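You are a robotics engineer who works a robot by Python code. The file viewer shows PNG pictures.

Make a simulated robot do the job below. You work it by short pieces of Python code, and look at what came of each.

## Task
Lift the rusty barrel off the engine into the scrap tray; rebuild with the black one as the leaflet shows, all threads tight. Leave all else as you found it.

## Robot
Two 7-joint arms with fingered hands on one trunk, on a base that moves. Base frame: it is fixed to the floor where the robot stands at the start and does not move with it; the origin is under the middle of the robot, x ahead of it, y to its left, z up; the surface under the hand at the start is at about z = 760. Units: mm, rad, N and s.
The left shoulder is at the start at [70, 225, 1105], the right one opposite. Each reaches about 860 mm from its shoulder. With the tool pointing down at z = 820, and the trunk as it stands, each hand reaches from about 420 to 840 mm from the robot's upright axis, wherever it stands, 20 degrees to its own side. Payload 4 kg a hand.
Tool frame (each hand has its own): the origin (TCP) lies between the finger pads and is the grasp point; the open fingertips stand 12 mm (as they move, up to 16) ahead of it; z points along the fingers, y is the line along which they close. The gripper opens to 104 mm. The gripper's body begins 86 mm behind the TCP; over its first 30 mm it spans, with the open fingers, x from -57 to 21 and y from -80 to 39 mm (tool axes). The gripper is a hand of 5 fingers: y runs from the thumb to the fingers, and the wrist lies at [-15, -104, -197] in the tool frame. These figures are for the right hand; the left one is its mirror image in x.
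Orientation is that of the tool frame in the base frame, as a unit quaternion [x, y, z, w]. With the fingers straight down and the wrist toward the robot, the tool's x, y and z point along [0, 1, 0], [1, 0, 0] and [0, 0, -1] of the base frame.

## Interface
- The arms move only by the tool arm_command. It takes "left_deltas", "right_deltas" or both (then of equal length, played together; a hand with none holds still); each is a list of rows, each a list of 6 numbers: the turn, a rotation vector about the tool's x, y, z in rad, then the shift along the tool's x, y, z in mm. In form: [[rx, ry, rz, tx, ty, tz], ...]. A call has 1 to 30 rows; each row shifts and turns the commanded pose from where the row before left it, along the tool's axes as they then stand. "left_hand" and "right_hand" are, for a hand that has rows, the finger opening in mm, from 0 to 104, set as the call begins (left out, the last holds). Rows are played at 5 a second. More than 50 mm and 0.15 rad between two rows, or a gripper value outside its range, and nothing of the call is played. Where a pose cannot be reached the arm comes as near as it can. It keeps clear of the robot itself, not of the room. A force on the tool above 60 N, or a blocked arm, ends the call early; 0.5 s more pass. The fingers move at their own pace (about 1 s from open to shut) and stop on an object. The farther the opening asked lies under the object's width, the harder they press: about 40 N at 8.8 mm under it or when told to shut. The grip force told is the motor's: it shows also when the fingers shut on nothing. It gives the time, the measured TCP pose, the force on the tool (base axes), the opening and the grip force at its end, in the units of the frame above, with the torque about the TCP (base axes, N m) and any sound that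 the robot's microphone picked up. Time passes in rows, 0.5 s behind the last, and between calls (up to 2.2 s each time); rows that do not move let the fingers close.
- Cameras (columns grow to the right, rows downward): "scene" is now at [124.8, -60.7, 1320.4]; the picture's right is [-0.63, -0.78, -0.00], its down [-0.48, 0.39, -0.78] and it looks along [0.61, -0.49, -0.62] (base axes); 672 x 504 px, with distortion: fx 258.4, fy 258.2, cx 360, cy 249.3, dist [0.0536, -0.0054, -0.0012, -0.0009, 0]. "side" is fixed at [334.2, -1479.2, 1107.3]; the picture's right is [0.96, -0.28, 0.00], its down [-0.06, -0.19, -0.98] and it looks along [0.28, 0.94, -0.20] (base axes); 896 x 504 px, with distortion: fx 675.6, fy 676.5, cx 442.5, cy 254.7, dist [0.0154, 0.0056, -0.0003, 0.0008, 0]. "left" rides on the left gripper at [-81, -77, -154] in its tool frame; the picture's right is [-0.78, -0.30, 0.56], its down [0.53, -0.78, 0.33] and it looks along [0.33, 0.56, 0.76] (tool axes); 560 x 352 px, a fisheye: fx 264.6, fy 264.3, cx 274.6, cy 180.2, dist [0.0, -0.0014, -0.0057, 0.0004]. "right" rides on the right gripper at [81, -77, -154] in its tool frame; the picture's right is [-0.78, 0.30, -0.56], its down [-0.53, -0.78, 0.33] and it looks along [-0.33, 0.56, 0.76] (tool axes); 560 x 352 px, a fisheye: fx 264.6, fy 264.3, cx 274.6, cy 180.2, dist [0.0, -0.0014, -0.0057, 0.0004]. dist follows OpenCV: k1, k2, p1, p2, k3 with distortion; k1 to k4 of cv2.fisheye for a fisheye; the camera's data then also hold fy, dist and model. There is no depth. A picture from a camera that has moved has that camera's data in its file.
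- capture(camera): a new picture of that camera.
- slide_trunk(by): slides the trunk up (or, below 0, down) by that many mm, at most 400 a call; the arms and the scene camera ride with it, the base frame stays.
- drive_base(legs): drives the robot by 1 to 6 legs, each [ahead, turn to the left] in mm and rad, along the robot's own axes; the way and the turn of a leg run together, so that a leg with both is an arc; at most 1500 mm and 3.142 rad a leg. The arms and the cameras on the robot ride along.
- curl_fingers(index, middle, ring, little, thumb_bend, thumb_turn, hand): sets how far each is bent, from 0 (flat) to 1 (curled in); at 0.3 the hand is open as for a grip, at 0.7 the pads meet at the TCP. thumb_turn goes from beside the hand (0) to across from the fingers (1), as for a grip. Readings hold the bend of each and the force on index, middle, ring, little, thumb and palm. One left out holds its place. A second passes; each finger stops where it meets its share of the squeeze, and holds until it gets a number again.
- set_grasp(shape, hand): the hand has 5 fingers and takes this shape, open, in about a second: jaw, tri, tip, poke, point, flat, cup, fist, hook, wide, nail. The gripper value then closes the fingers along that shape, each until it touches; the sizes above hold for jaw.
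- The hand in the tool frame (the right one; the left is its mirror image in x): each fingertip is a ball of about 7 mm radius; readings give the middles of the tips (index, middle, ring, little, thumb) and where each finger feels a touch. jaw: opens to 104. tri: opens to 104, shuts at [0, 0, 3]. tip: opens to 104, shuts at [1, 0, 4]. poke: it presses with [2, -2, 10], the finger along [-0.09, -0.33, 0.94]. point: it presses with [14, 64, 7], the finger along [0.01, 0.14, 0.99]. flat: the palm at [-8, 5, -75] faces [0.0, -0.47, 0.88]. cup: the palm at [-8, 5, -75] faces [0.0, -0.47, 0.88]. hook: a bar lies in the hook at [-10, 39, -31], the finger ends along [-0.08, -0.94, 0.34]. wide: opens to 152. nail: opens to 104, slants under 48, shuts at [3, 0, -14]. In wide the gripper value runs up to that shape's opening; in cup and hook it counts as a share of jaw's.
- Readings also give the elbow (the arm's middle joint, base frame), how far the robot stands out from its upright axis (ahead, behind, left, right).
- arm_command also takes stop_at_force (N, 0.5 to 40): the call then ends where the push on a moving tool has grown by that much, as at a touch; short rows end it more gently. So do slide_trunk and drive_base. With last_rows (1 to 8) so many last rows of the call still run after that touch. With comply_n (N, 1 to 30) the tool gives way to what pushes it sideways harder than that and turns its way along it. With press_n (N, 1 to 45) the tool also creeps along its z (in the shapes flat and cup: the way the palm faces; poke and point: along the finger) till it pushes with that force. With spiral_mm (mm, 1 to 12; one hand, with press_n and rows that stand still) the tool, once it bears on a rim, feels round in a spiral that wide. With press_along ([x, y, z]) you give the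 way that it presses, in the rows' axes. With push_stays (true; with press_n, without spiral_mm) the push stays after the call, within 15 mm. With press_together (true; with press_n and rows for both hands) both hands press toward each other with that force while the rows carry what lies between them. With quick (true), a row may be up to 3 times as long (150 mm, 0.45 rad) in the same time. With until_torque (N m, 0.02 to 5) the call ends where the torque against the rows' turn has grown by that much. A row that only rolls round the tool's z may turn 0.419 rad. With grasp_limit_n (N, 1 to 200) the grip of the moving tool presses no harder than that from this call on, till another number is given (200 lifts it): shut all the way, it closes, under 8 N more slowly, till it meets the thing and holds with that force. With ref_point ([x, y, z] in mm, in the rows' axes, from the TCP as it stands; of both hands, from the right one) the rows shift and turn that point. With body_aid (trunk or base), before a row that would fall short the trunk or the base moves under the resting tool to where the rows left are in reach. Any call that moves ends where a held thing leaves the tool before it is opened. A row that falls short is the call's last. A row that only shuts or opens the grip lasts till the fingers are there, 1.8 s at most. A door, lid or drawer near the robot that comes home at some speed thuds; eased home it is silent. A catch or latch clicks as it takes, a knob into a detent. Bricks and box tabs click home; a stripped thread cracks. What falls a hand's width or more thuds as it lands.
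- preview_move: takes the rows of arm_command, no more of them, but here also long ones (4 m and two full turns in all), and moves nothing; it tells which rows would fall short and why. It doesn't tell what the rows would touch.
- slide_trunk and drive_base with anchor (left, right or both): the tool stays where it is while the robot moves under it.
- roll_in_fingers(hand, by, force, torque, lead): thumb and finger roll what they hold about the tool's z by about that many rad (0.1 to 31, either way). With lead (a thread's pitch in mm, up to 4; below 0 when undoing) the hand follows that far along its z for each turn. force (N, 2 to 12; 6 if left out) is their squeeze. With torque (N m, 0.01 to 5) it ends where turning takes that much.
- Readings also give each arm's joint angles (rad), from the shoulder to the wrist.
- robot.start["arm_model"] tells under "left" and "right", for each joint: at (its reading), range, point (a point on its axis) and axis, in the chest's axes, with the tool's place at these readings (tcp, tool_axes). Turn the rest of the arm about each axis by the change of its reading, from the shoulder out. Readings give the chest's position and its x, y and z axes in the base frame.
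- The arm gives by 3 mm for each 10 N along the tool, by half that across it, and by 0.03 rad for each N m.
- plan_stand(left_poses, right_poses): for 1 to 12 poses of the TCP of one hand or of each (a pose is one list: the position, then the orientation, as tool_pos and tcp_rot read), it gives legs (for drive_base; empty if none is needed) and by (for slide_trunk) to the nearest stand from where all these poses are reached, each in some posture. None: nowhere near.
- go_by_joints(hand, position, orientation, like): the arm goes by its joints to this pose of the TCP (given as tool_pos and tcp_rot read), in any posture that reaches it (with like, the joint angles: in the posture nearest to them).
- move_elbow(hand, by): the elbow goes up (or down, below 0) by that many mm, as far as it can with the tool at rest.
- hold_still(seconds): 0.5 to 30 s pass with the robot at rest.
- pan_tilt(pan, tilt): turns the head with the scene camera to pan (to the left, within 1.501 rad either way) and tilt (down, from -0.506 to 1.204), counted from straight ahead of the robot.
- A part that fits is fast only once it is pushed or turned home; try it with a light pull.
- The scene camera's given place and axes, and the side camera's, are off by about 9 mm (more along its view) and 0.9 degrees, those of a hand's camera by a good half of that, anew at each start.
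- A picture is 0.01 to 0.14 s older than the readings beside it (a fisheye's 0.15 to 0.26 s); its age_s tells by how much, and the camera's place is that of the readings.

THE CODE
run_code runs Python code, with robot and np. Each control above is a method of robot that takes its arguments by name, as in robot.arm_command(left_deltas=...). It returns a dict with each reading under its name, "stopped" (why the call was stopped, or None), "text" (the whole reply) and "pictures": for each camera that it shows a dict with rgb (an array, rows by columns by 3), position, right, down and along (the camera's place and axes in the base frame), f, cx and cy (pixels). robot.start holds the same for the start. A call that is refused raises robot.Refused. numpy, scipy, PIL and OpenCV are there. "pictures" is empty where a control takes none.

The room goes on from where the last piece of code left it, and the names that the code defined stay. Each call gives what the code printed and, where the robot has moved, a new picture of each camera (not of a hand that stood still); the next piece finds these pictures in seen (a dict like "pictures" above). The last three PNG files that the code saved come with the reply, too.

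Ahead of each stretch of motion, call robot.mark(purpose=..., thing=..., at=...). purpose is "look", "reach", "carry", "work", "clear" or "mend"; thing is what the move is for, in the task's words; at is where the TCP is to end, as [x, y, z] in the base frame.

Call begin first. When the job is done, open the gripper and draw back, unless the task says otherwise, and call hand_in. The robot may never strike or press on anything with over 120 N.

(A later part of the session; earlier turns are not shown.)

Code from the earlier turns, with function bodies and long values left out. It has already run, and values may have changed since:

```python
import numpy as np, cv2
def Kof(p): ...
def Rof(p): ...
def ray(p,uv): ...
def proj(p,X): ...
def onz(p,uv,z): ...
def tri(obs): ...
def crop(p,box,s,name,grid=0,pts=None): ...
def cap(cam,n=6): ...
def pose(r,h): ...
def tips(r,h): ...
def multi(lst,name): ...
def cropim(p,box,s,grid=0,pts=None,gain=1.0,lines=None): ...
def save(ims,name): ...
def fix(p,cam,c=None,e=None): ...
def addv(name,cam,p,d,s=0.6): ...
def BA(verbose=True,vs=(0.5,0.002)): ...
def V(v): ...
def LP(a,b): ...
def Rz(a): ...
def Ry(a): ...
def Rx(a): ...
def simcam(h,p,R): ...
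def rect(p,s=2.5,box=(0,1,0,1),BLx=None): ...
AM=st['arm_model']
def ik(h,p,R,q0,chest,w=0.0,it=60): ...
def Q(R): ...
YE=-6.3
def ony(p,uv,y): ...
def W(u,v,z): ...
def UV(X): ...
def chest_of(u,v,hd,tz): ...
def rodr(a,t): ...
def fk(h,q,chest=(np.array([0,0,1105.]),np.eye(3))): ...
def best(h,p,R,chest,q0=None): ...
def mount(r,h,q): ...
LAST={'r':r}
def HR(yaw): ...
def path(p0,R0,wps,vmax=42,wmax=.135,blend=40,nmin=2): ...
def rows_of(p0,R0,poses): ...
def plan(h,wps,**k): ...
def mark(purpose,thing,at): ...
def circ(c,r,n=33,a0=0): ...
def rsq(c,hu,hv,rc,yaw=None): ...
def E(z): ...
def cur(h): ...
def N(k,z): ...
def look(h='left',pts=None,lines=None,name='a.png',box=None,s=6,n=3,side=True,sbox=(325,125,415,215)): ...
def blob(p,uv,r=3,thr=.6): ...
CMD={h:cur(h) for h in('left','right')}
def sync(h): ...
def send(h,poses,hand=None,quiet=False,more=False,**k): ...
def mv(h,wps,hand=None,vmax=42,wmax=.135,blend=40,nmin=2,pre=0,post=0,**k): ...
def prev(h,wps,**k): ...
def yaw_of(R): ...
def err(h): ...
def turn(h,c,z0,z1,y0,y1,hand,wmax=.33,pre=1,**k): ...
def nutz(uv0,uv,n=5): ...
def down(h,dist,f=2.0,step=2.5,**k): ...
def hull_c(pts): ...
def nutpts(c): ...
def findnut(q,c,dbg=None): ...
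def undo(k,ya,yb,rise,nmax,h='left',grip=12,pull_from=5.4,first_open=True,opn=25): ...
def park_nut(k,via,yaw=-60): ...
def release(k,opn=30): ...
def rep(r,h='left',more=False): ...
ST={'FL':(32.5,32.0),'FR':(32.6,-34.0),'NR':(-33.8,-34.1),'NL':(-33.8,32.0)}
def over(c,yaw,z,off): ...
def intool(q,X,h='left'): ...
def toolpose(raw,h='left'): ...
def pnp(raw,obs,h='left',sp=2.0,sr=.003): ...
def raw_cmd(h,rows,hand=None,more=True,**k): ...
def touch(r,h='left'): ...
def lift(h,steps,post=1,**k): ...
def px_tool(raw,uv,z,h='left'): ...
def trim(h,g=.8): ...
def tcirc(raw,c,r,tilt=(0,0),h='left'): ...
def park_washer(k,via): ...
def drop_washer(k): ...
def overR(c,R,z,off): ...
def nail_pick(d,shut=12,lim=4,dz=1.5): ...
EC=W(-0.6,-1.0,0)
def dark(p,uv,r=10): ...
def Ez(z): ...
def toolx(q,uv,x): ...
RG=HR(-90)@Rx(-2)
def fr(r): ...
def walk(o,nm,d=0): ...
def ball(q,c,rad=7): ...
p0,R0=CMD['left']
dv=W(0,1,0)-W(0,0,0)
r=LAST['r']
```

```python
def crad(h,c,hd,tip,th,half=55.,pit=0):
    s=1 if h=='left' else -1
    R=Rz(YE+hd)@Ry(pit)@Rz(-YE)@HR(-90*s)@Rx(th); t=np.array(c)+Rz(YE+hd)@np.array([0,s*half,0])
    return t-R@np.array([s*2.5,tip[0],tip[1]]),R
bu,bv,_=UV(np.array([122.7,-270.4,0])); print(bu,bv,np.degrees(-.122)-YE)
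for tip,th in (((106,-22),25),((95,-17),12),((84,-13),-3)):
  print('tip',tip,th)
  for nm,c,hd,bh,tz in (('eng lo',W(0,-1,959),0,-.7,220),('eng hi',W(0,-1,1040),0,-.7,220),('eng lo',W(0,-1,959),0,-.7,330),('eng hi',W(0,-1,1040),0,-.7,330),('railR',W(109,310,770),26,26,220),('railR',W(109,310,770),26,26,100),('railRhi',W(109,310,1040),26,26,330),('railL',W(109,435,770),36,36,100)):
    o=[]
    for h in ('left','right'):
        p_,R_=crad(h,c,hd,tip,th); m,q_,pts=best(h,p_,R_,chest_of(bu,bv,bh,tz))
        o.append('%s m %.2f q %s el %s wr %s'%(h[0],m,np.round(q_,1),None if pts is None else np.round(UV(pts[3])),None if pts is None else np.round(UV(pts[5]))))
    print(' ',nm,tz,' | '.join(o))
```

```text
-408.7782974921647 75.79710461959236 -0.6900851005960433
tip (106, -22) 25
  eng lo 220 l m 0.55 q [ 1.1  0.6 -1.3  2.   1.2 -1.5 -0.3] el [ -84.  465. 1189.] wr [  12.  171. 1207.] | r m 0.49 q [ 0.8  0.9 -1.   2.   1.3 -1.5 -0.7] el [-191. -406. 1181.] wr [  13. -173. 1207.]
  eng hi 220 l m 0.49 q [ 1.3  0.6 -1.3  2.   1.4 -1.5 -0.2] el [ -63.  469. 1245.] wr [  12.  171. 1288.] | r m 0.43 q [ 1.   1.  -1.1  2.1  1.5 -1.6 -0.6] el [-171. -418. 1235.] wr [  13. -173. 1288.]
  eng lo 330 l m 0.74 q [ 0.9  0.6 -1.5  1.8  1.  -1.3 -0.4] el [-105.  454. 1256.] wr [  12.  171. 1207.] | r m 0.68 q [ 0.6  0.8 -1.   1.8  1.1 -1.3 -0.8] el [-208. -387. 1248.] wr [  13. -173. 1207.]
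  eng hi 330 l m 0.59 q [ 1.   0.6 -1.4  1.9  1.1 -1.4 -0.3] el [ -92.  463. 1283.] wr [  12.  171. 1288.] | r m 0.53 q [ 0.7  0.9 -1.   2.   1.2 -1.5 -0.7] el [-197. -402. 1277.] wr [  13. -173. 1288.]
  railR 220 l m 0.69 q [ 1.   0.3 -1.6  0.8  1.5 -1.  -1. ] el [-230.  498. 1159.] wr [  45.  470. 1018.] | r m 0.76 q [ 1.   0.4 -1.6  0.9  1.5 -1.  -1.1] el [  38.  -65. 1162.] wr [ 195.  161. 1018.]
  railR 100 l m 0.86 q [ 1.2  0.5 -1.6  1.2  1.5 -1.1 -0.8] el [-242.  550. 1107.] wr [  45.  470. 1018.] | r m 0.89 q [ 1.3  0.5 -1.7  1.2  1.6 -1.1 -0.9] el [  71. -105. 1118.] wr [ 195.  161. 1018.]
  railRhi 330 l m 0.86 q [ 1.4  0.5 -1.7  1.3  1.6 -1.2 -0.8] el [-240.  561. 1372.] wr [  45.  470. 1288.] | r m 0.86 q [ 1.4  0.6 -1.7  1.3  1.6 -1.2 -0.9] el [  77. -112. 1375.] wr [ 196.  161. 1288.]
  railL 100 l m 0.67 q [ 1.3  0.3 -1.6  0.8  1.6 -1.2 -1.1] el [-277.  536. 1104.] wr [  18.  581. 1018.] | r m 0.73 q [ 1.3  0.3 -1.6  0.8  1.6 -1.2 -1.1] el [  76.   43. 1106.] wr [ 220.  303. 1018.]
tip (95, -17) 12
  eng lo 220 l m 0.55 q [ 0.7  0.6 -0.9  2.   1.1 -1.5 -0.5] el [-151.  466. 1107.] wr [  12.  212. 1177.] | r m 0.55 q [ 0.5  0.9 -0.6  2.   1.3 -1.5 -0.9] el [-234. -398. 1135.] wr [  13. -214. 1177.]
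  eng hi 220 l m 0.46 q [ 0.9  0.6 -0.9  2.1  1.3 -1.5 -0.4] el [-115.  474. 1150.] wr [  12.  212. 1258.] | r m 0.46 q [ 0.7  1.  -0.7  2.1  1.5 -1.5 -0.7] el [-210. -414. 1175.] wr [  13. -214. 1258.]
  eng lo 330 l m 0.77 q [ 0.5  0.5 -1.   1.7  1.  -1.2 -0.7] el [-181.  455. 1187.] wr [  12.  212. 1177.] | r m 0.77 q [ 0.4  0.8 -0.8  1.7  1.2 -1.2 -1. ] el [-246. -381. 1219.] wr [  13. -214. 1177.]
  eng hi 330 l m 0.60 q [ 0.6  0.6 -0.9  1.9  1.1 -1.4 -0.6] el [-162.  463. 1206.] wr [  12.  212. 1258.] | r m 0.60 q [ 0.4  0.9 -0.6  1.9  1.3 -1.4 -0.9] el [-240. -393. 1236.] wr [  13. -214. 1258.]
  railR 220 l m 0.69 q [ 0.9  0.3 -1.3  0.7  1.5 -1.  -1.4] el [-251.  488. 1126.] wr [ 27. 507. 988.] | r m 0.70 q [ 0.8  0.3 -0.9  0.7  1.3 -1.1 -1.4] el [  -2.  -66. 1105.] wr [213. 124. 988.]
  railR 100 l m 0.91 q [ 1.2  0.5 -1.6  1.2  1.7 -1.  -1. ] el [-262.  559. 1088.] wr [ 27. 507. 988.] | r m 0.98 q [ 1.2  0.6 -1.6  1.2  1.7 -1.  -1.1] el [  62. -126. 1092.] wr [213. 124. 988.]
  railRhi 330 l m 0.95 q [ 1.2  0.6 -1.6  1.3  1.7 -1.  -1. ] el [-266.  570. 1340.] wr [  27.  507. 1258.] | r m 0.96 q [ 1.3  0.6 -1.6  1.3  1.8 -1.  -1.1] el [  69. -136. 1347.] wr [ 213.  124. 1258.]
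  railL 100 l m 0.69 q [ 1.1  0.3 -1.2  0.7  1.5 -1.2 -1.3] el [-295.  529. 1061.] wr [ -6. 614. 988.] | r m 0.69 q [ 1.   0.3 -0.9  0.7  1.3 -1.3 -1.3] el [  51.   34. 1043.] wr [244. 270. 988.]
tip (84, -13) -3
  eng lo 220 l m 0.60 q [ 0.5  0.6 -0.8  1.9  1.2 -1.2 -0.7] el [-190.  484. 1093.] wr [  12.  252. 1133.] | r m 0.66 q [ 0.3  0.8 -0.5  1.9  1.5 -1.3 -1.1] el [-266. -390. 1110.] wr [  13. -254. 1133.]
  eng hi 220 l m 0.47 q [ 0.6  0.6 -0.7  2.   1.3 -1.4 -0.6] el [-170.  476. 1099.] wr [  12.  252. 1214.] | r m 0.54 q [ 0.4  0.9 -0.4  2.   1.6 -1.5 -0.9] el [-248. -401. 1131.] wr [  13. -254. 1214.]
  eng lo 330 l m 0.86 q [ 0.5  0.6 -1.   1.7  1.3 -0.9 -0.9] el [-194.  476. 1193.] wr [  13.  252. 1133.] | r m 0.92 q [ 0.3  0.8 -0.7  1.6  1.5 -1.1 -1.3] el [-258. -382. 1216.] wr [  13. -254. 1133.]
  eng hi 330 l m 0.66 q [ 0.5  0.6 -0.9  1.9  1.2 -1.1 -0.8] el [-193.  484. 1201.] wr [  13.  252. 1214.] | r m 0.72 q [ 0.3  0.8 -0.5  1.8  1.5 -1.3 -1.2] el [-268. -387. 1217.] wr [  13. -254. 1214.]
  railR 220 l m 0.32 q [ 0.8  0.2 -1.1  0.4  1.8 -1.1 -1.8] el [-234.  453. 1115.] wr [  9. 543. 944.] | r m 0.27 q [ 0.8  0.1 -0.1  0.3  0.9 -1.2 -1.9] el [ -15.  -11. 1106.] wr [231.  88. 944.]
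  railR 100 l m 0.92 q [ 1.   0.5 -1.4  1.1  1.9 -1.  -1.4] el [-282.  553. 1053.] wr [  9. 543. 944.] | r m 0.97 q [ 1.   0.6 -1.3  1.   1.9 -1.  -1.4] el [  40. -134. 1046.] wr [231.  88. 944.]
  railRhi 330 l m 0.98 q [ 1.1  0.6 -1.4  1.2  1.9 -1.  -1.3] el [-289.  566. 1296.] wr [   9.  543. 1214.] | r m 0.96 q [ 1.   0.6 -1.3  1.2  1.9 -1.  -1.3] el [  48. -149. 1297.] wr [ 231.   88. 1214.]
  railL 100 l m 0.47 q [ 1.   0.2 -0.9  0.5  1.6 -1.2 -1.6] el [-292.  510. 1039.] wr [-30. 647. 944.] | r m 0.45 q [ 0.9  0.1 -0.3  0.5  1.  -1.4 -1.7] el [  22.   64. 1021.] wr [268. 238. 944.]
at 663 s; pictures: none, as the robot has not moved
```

```python
def segd(a,b,P):
    t=np.clip(((P-a)@(b-a))/((b-a)@(b-a)),0,1); return np.linalg.norm(P-a-np.outer(t,b-a),axis=1).min()
STT=np.array([W(*v,1019.5) for v in ST.values()]); LEAF=np.array([W(-36,v,1025) for v in np.linspace(-142,-570,30)])
tip,th=(106,-22),25
for nm,c,hd,bh,tz in (('railR',W(109,310,770),0,-.7,220),('railR',W(109,310,770),12,-.7,220),('railR',W(109,310,770),0,-.7,170),('mid',W(60,200,1040),0,-.7,220),('railhi',W(109,310,950),0,-.7,220),('railR',W(109,310,770),0,12,220),('railR',W(109,310,770),12,12,220)):
    o=[]
    for h in ('left','right'):
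        p_,R_=crad(h,c,hd,tip,th); m,q_,pts=best(h,p_,R_,chest_of(bu,bv,bh,tz))
        o.append('%s m %.2f q %s el %s wr %s d %s'%(h[0],m,np.round(q_,1),None if pts is None else np.round(UV(pts[3])),None if pts is None else np.round(UV(pts[5])),None if pts is None else np.round([segd(pts[3],pts[5],STT),segd(pts[1],pts[3],STT),segd(pts[3],pts[5],LEAF),segd(pts[1],pts[3],LEAF)])))
    print(' ',nm,hd,bh,tz,' | '.join(o))
s=fix(cap('scene',10),'scene'); d=fix(cap('side',10),'side')
L=[np.linspace(W(55,v,775),W(163,v,775),5) for v in (289,331,414,456)]
save([cropim(s,(235,225,395,320),8,10,None,1.0,[proj(s,l) for l in L])],'a.png')
save([cropim(d,(385,225,505,315),10,10,None,1.2,[proj(d,l) for l in L])],'b.png')
```

```text
railR 0 -0.7 220 l m 0.97 q [ 0.9  0.8 -1.3  1.   1.5 -1.  -1.5] el [-146.  522. 1171.] wr [ 121.  482. 1018.] d [458. 488. 641. 613.] | r m 0.18 q [ 1.  -0.2 -1.6  0.6  1.3 -1.  -0.8] el [ -76.  -62. 1148.] wr [ 122.  138. 1018.] d [ 58. 139. 150. 152.]
  railR 12 -0.7 220 l m 1.10 q [ 0.9  0.9 -1.5  1.2  1.6 -0.9 -1.2] el [-165.  548. 1188.] wr [  86.  481. 1018.] d [452. 500. 634. 613.] | r m -1.00 q [ 1.  -0.4 -0.7  0.1  0.6 -1.1 -1.3] el None wr None d None
  railR 0 -0.7 170 l m 0.99 q [ 1.1  0.9 -1.6  1.2  1.7 -1.  -1.4] el [-143.  546. 1168.] wr [ 121.  482. 1018.] d [458. 474. 643. 590.] | r m 0.29 q [ 1.1 -0.1 -1.6  0.8  1.3 -1.1 -0.6] el [ -57.  -96. 1116.] wr [ 122.  138. 1018.] d [ 43. 117. 104. 104.]
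  mid 0 -0.7 220 l m 0.66 q [ 1.5  1.1 -1.6  1.9  1.7 -1.3 -0.8] el [-158.  578. 1316.] wr [  72.  372. 1288.] d [435. 507. 587. 613.] | r m 0.79 q [ 1.6  0.4 -1.7  1.7  1.7 -1.2 -0.3] el [ -31. -261. 1335.] wr [  73.   28. 1288.] d [271. 378. 293. 310.]
  railhi 0 -0.7 220 l m 0.82 q [ 1.4  1.1 -1.7  1.4  1.7 -1.2 -1.2] el [-158.  577. 1294.] wr [ 122.  482. 1198.] d [492. 507. 666. 613.] | r m 0.40 q [ 1.3 -0.  -1.6  1.1  1.4 -1.3 -0.4] el [ -24. -134. 1237.] wr [ 121.  138. 1198.] d [196. 239. 212. 212.]
  railR 0 12 220 l m 0.63 q [ 0.9  0.4 -1.1  0.7  1.3 -1.2 -1.6] el [-164.  469. 1139.] wr [ 122.  482. 1018.] d [447. 468. 619. 618.] | r m 0.57 q [ 1.   0.2 -1.6  1.   1.2 -1.  -0.5] el [ -19. -109. 1143.] wr [ 122.  138. 1018.] d [ 59. 145. 123. 124.]
  railR 12 12 220 l m 0.90 q [ 0.9  0.6 -1.3  0.9  1.4 -1.1 -1.3] el [-196.  512. 1146.] wr [  85.  481. 1018.] d [452. 506. 632. 640.] | r m 0.47 q [ 1.   0.1 -1.6  0.7  1.4 -1.  -0.9] el [ -18.  -75. 1151.] wr [ 157.  145. 1018.] d [ 75. 139. 144. 144.]
at 663 s; pictures: a.png, b.png
```

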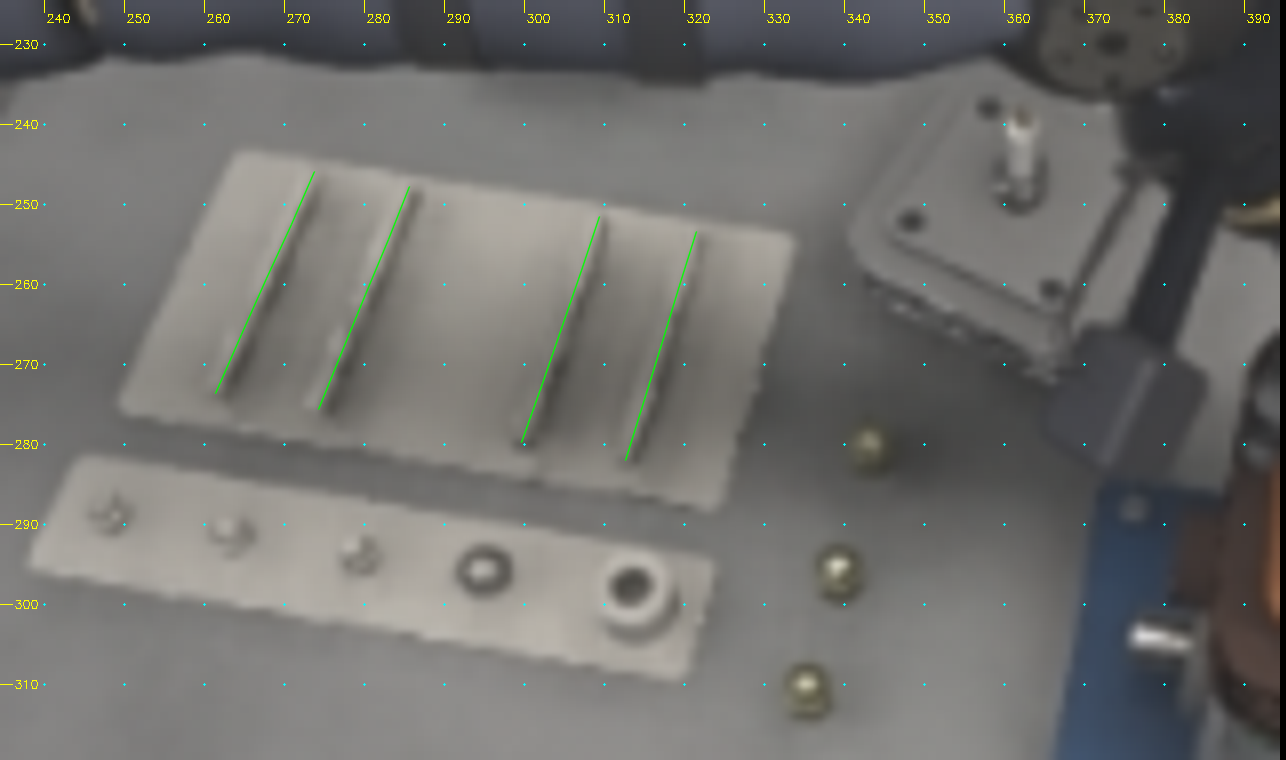

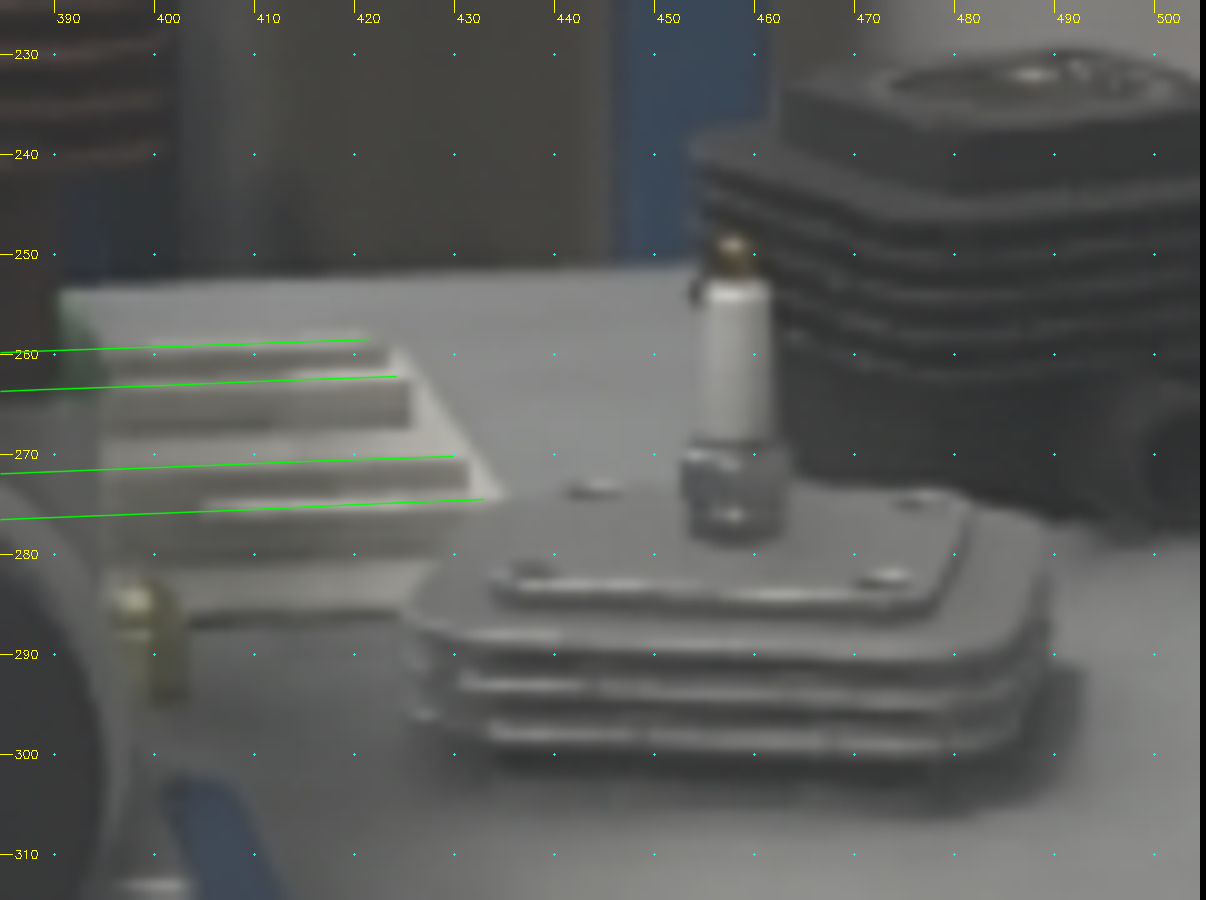

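```python
def send2(PL,PR,lh=None,rh=None,more=False,quiet=False,**k):
    n=max(len(PL),len(PR)); PL=list(PL)+[PL[-1]]*(n-len(PL)); PR=list(PR)+[PR[-1]]*(n-len(PR)); assert n<=30,n
    a=dict(left_deltas=rows_of(*CMD['left'],PL),right_deltas=rows_of(*CMD['right'],PR))
    if lh is not None: a['left_hand']=float(lh)
    if rh is not None: a['right_hand']=float(rh)
    r=robot.arm_command(**a,**k); LAST['r']=r
    if not quiet or r['stopped']: rep(r,'left',more); rep(r,'right',more)
    for h,P in (('left',PL),('right',PR)):
        if r['stopped'] or 'press_n' in k or 'comply_n' in k: sync(h)
        else: CMD[h]=(np.array(P[-1][0],float),P[-1][1])
    return r
def prev2(PL,PR):
    n=max(len(PL),len(PR)); PL=list(PL)+[PL[-1]]*(n-len(PL)); PR=list(PR)+[PR[-1]]*(n-len(PR))
    t=robot.preview_move(left_deltas=rows_of(*CMD['left'],PL),right_deltas=rows_of(*CMD['right'],PR))['text']; print(n,t[:600])
sync('right'); print(UV(CMD['right'][0]))
# leaflet top edge check
d=fix(cap('side',6),'side'); s=fix(cap('scene',6),'scene')
save([cropim(s,(470,285,672,400),5,10,proj(s,LEAF),1.0)],'a.png')
pL,RL=crad('left',W(-2,-1,982),0,(106,-22),25,half=77); pR,RR=crad('right',W(-2,-1,982),0,(106,-22),25,half=77)
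print(UV(pL),UV(pR))
p0,R0=CMD['left']
PL=[CMD['left']]*2+path(p0,R0,[(W(6,-2,1050),R0),(W(2,90,1062),HR(-90)@Rx(10)),(pL,RL)],blend=22)
PR=path(*CMD['right'],[(W(20,-230,1130),HR(80)@Rx(20)),(pR+W(8,0,0)-W(0,0,0),RR)],blend=60)
print(len(PL),len(PR)); prev2(PL,PR)
for p_,R_ in PL: print(np.round(UV(p_)),np.round(UV(p_+R_@[0,63,10])),end=' | ')
```

```text
[ -98.3  -421.11 1307.9 ]
[  -4.5   181.37 1006.86] [  -4.5  -183.37 1006.86]
11 16
16 every row is in reach
left fingertips at the last pose, as now bent (base frame): [[525.0, -249.0, 983.0], [541.0, -255.0, 981.0], [559.0, -253.0, 987.0], [573.0, -261.0, 999.0], [541.0, -162.0, 1026.0]]
right fingertips at the last pose, as now bent (base frame): [[505.0, -522.0, 979.0], [521.0, -524.0, 977.0], [539.0, -524.0, 981.0], [554.0, -519.0, 999.0], [499.0, -628.0, 1029.0]]
[  6.  -1. 970.] [  6. -64. 962.] | [  6.  -1. 970.] [  6. -64. 962.] | [  6.  -1. 987.] [  6. -64. 979.] | [   6.   -2. 1021.] [   6.  -65. 1013.] | [   6.    8. 1049.] [   6.  -55. 1040.] | [   4.   43. 1056.] [   4.  -19. 1042.] | [   2.   79. 1060.] [   2.   19. 1040.] | [   0.  113. 1048.] [   0.   54. 1024.] | [  -2.  145. 1029.] [ -2.  88. 999.] | [  -4.  169. 1014.] [ -4. 115. 980.] | [  -5.  181. 1007.] [ -5. 128. 971.] |
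at 663 s; pictures: scene, side, a.png
```

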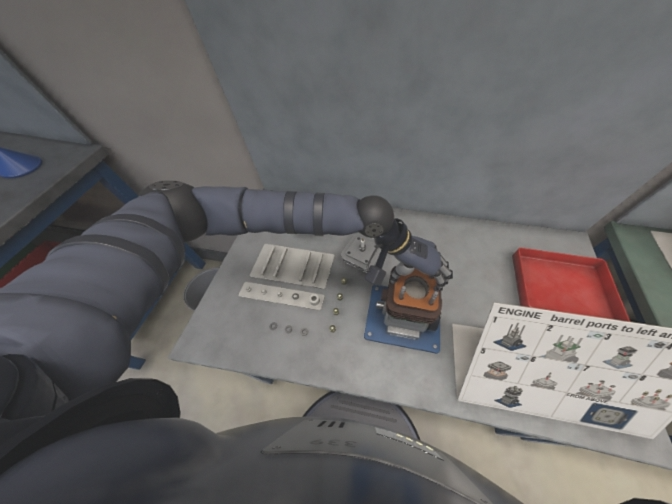

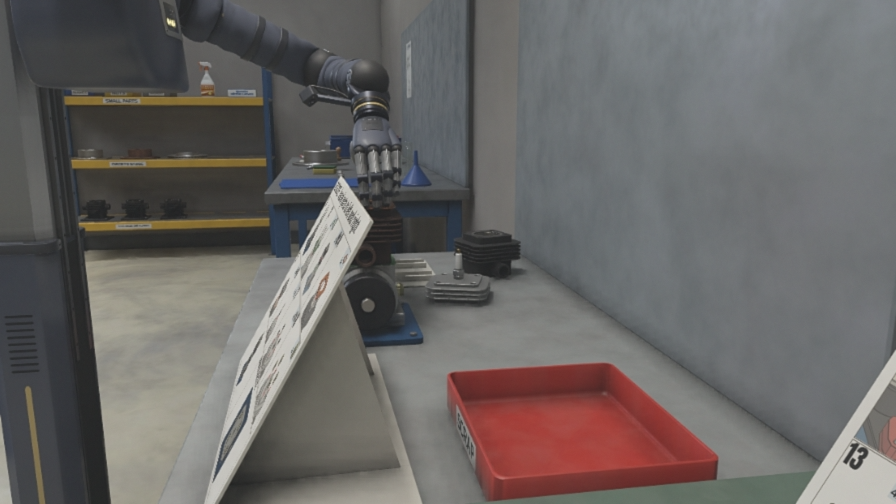

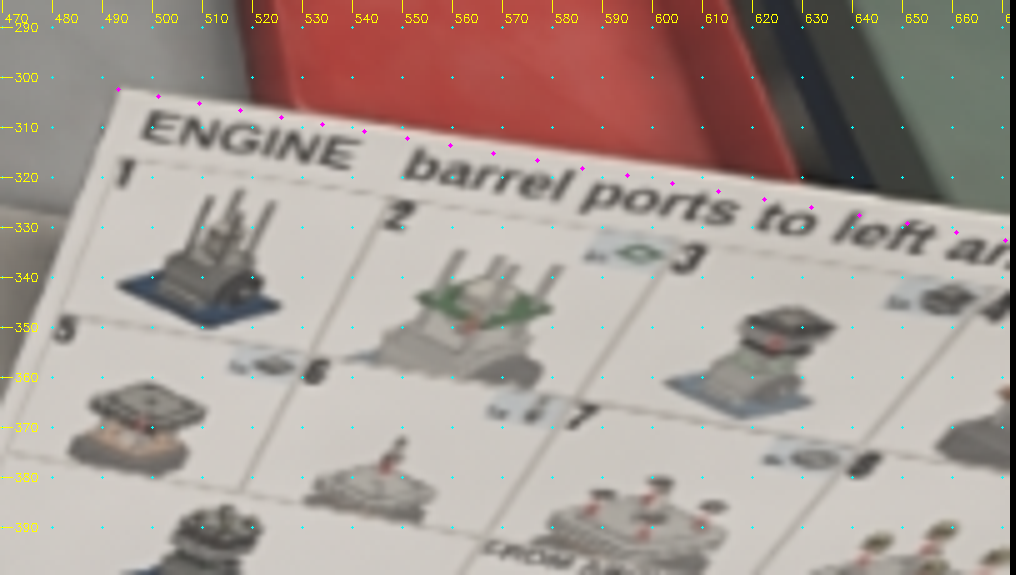

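```python
mark('reach','copper head gasket',pL)
PL=[CMD['left']]*3+path(p0,R0,[(W(6,-2,1050),R0),(W(2,90,1062),HR(-90)@Rx(10)),(pL,RL)],blend=22,vmax=34)
r=send2(PL,PR,lh=110,more=True)
for h in ('left','right'):
    r=robot.curl_fingers(index=0.0,middle=0.0,ring=0.0,little=0.0,thumb_bend=0.3,thumb_turn=1.0,hand=h); rep(r,h,False)
    print(r[h+'_bend'],r[h+'_fingertips']); print(np.round([UV(t) for t in tips(r,h)],1).tolist())
s=fix(cap('scene',8),'scene'); T=np.vstack([tips(r,'left'),tips(r,'right')])
save([cropim(s,(320,200,540,340),6,10,proj(s,T),1.2)],'a.png')
ql=fix(cap('left',3),'left'); qr=fix(cap('right',3),'right')
save([cropim(ql,(150,60,330,220),5,10,proj(ql,T),1.3),cropim(qr,(220,60,400,220),5,10,proj(qr,T),1.3)],'b.png')
```

```text
t 668.4 left uvz [  -6.02  181.23 1005.  ] rpy [  2.97  24.93 -89.27] F [-0.24  0.38  0.  ] M [ 0.02  0.03 -0.01] gap 109.2 grip 0.0 stop: None
    ff [0.0, 0.0, 0.0, 0.0, 0.0, 0.0] tips [-6.2, 60.6, 1.3] [0.4, -63.5, -0.4] q [1.351, 0.695, -1.635, 2.026, 1.37, -1.26, -0.215] elbow [ -77.15  488.38 1265.4 ] chest z 1325.8 ['f: [2.967, -2.793]', 'f: [1.396, -0.698]']
t 668.4 right uvz [   0.5  -184.87 1004.6 ] rpy [ 2.96 24.82 90.73] F [ 0.17  0.32 -0.3 ] M [-0.01 -0.02 -0.02] gap 103.8 grip 0.0 stop: None
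    ff [0.1, 0.1, 0.0, 0.0, 0.1, 0.0] tips [6.7, 58.3, 2.3] [0.3, -58.2, 1.7] q [-1.079, 2.327, 0.585, 2.025, 1.812, -0.717, -0.688] elbow [-129.68 -387.27 1421.5 ] chest z 1325.8 ['f: [2.967, -2.793]', 'f: [1.396, -0.698]']
t 669.6 left uvz [  -5.99  181.03 1005.  ] rpy [  2.97  24.93 -89.27] F [-0.8  -0.99  0.7 ] M [-0.01 -0.01 -0.01] gap 113.5 grip 0.0 stop: None
[0.23, 0.17, 0.16, 0.3, 0.33, 0.97] [[-9.0, 69.7, -1.9], [10.1, 82.2, -2.3], [30.8, 80.0, -9.7], [47.5, 55.6, -18.1], [0.1, -58.7, 1.7]]
[[-14.9, 117.1, 977.2], [4.2, 105.6, 972.2], [24.9, 104.5, 979.9], [41.6, 123.1, 997.8], [-6.0, 234.9, 1028.4]]
t 670.9 right uvz [   0.64 -185.25 1004.9 ] rpy [ 2.8  24.72 90.57] F [0.35 0.44 0.5 ] M [-0.01 -0.02  0.  ] gap 127.2 grip 0.2 stop: None
[0.12, 0.0, 0.0, 0.02, 0.31, 0.99] [[10.3, 82.6, -9.9], [-10.8, 106.2, -18.9], [-33.0, 97.2, -23.6], [-52.4, 74.0, -34.9], [-0.4, -60.3, 1.6]]
[[-9.6, -106.1, 979.1], [11.5, -81.0, 977.4], [33.7, -87.1, 985.5], [53.1, -103.5, 1005.5], [1.0, -240.6, 1028.8]]
at 671 s; pictures: scene, right, left, side, a.png, b.png
```

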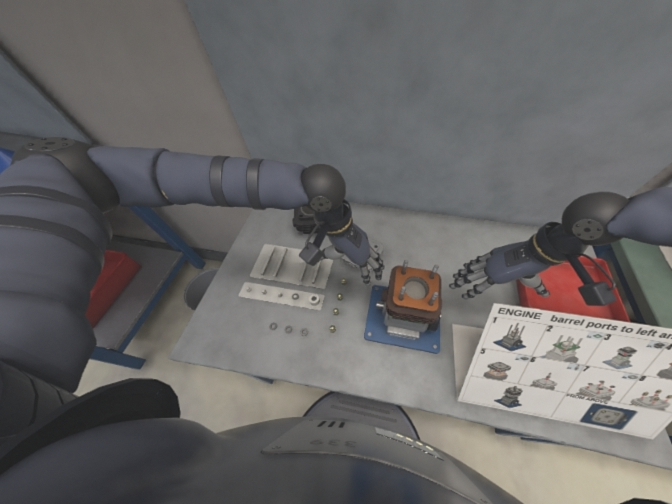

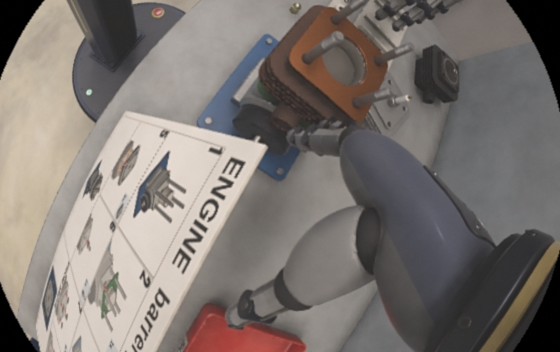

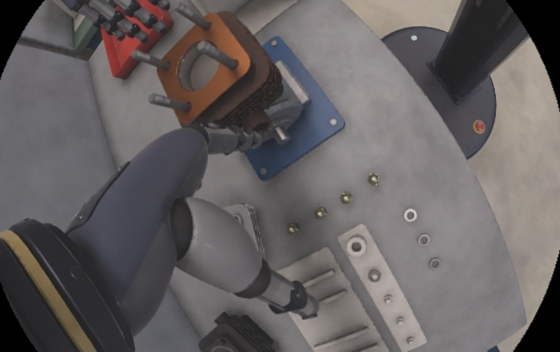

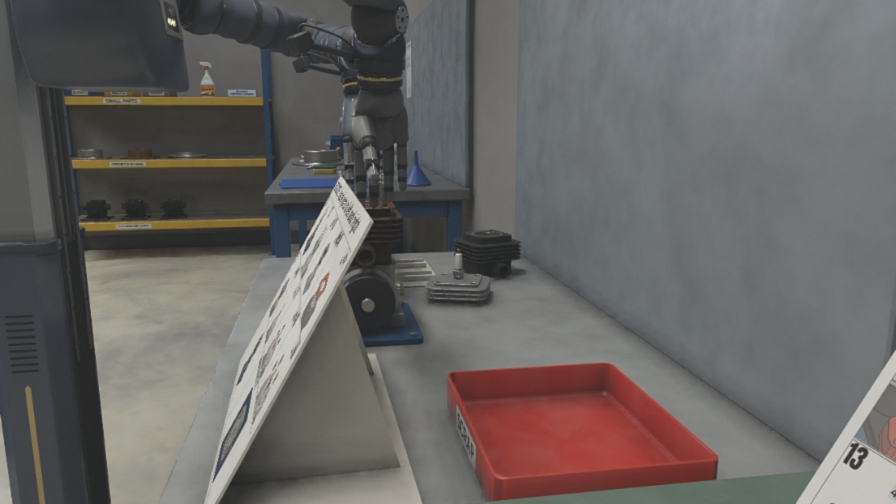

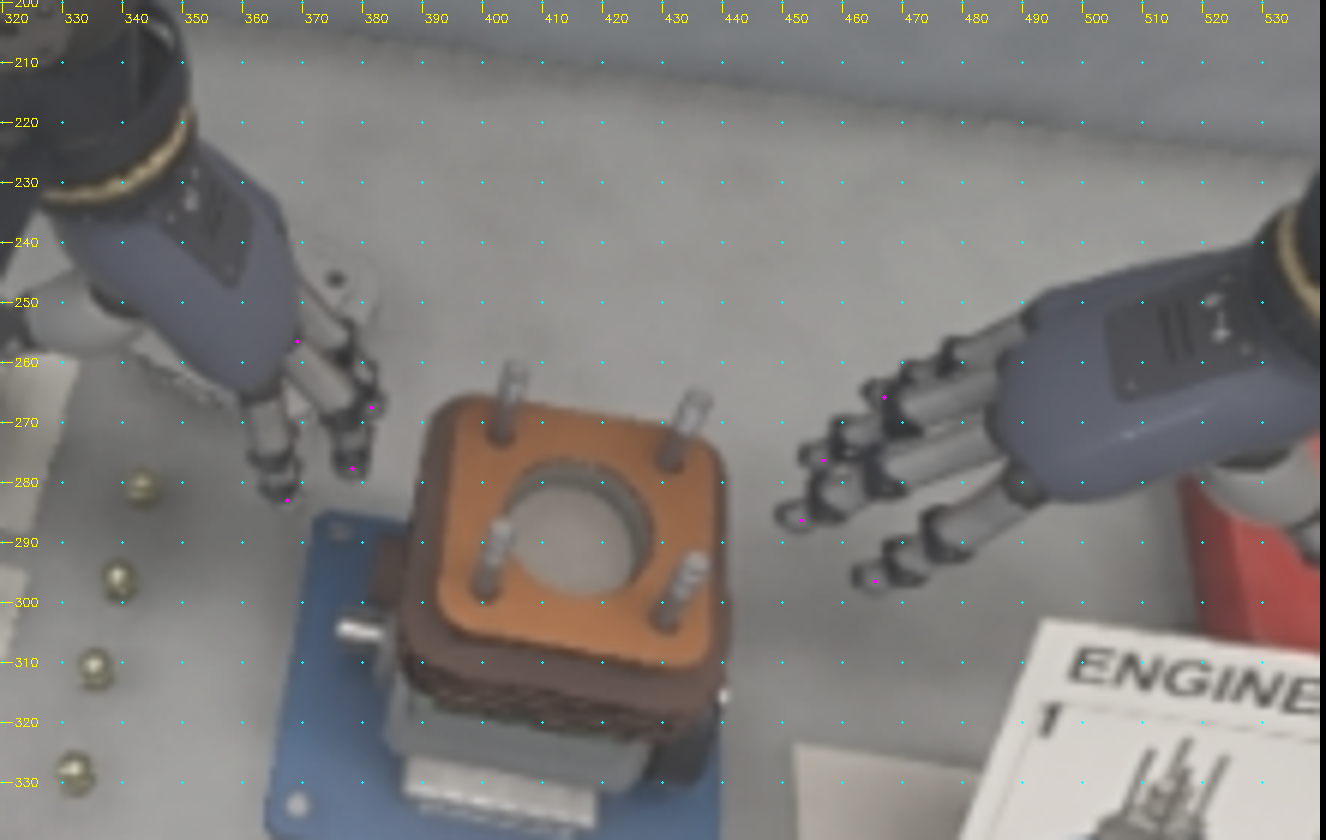

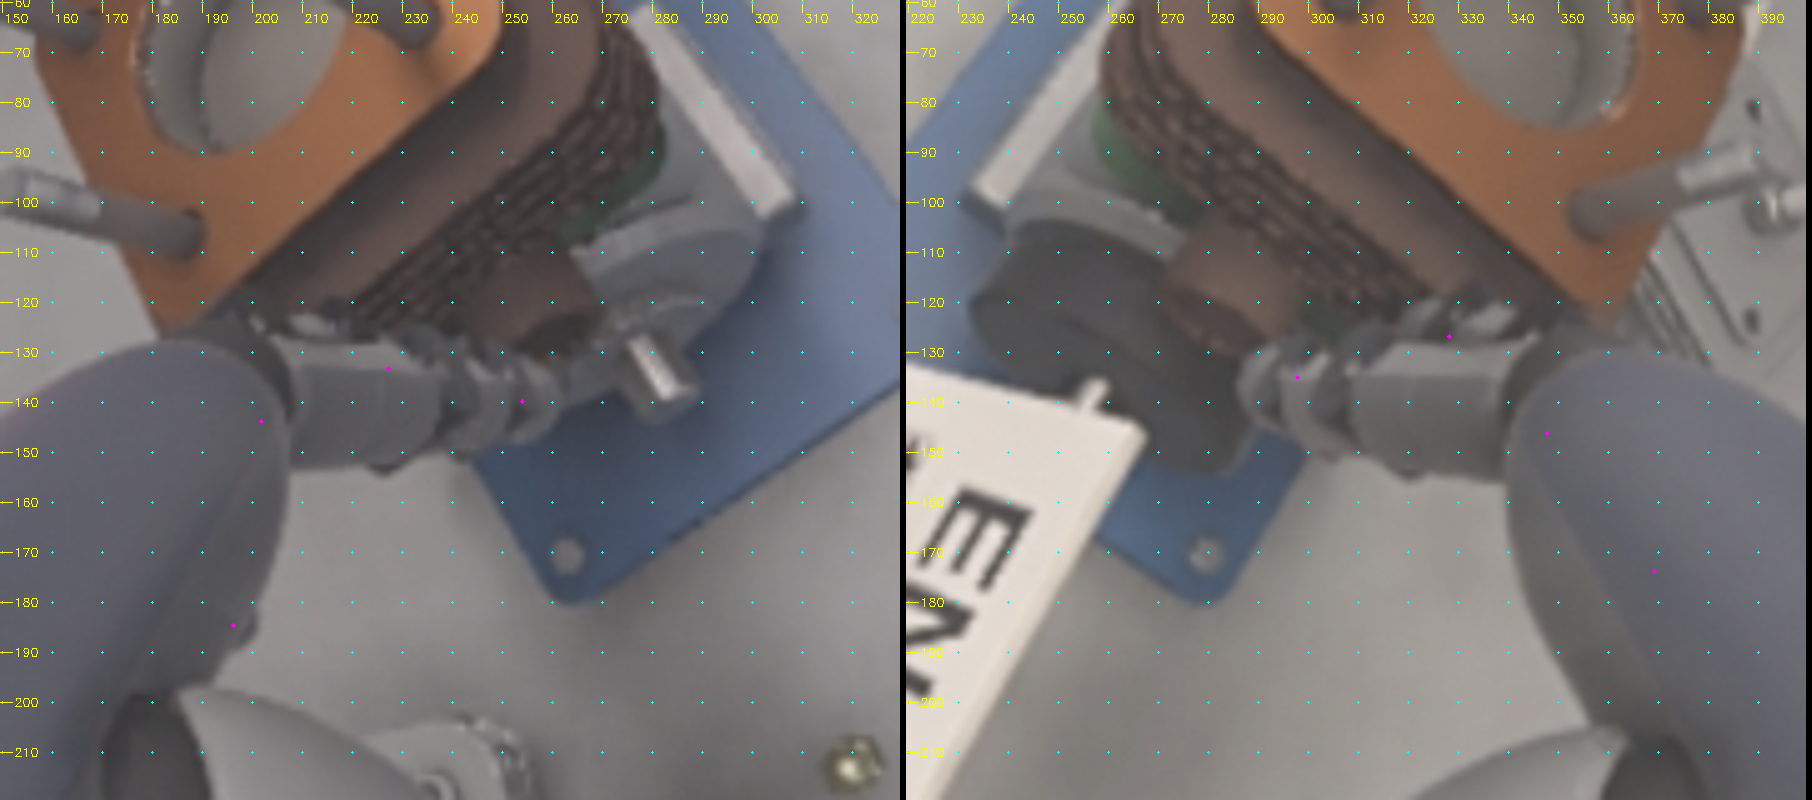

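```python
r=robot.hold_still(seconds=.5); LAST['r']=r
for h in ('left','right'):
    print(h,r[h+'_shape'],r[h+'_bend'],r[h+'_fingertips'],r[h+'_finger forces'],r[h+'_joint angles']); print(np.round([UV(t) for t in tips(r,h)],1).tolist())
```

```text
left fingers [0.16, 0.05, 0.0, 0.22, 0.31, 0.99] [[-10.2, 77.7, -8.0], [10.4, 100.0, -14.8], [31.9, 97.9, -23.9], [48.1, 61.6, -21.9], [0.1, -60.4, 2.4]] [0.1, 0.1, 0.0, 0.0, 0.0, 0.0] [1.351, 0.695, -1.635, 2.026, 1.37, -1.26, -0.215]
[[-16.1, 107.3, 979.3], [4.5, 84.2, 976.0], [26.0, 82.3, 985.1], [42.2, 116.0, 998.7], [-6.0, 236.7, 1028.4]]
right fingers [0.03, 0.0, 0.0, 0.0, 0.31, 0.99] [[11.2, 90.8, -18.3], [-10.8, 106.2, -18.9], [-33.0, 97.2, -23.6], [-53.6, 75.0, -34.6], [-0.4, -58.4, 1.9]] [0.1, 0.1, 0.1, 0.0, 0.0, 0.0] [-1.077, 2.323, 0.585, 2.025, 1.812, -0.717, -0.688]
[[-10.5, -95.2, 983.3], [11.5, -81.0, 977.4], [33.7, -87.1, 985.5], [54.3, -102.7, 1004.9], [1.0, -239.0, 1027.7]]
at 671 s; pictures: scene, right, side
```

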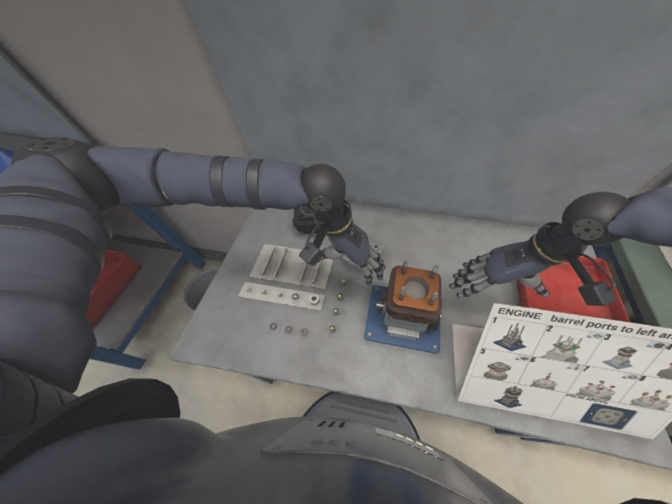

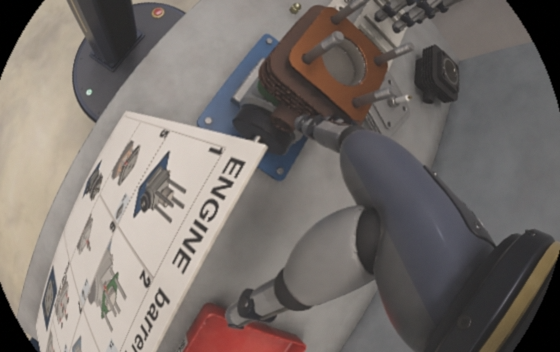

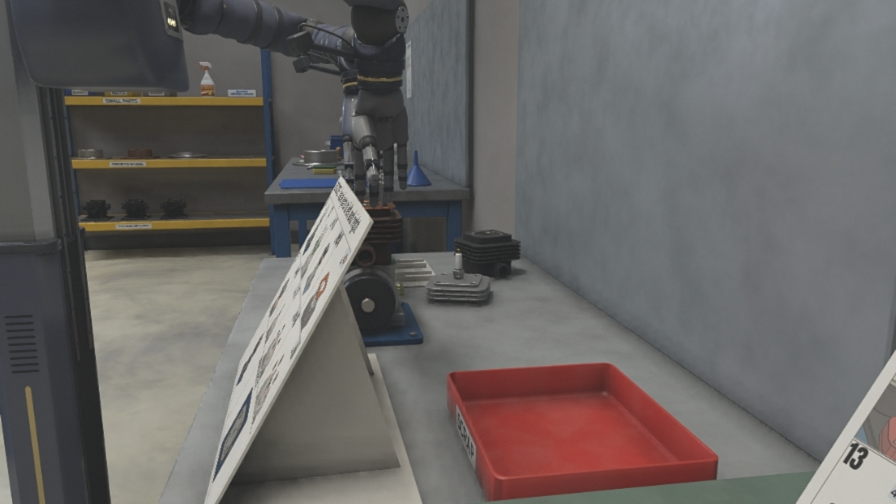

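```python
s=fix(cap('scene',10),'scene'); d=fix(cap('side',10),'side'); qr=fix(cap('right',6),'right'); ql=fix(cap('left',6),'left')
r=LAST['r']; T=np.vstack([tips(r,'left'),tips(r,'right')])
save([cropim(d,(325,60,425,240),6,10,proj(d,T),1.5),cropim(s,(440,240,560,320),8,10,proj(s,T),1.2)],'a.png')
save([cropim(qr,(170,110,400,352),4,20,proj(qr,LEAF),1.2)],'b.png')
save([cropim(qr,(360,0,460,50),8,10,proj(qr,T),1.5),cropim(ql,(90,0,190,50),8,10,proj(ql,T),1.5)],'c.png')
```

```text
at 671 s; pictures: a.png, b.png, c.png
```

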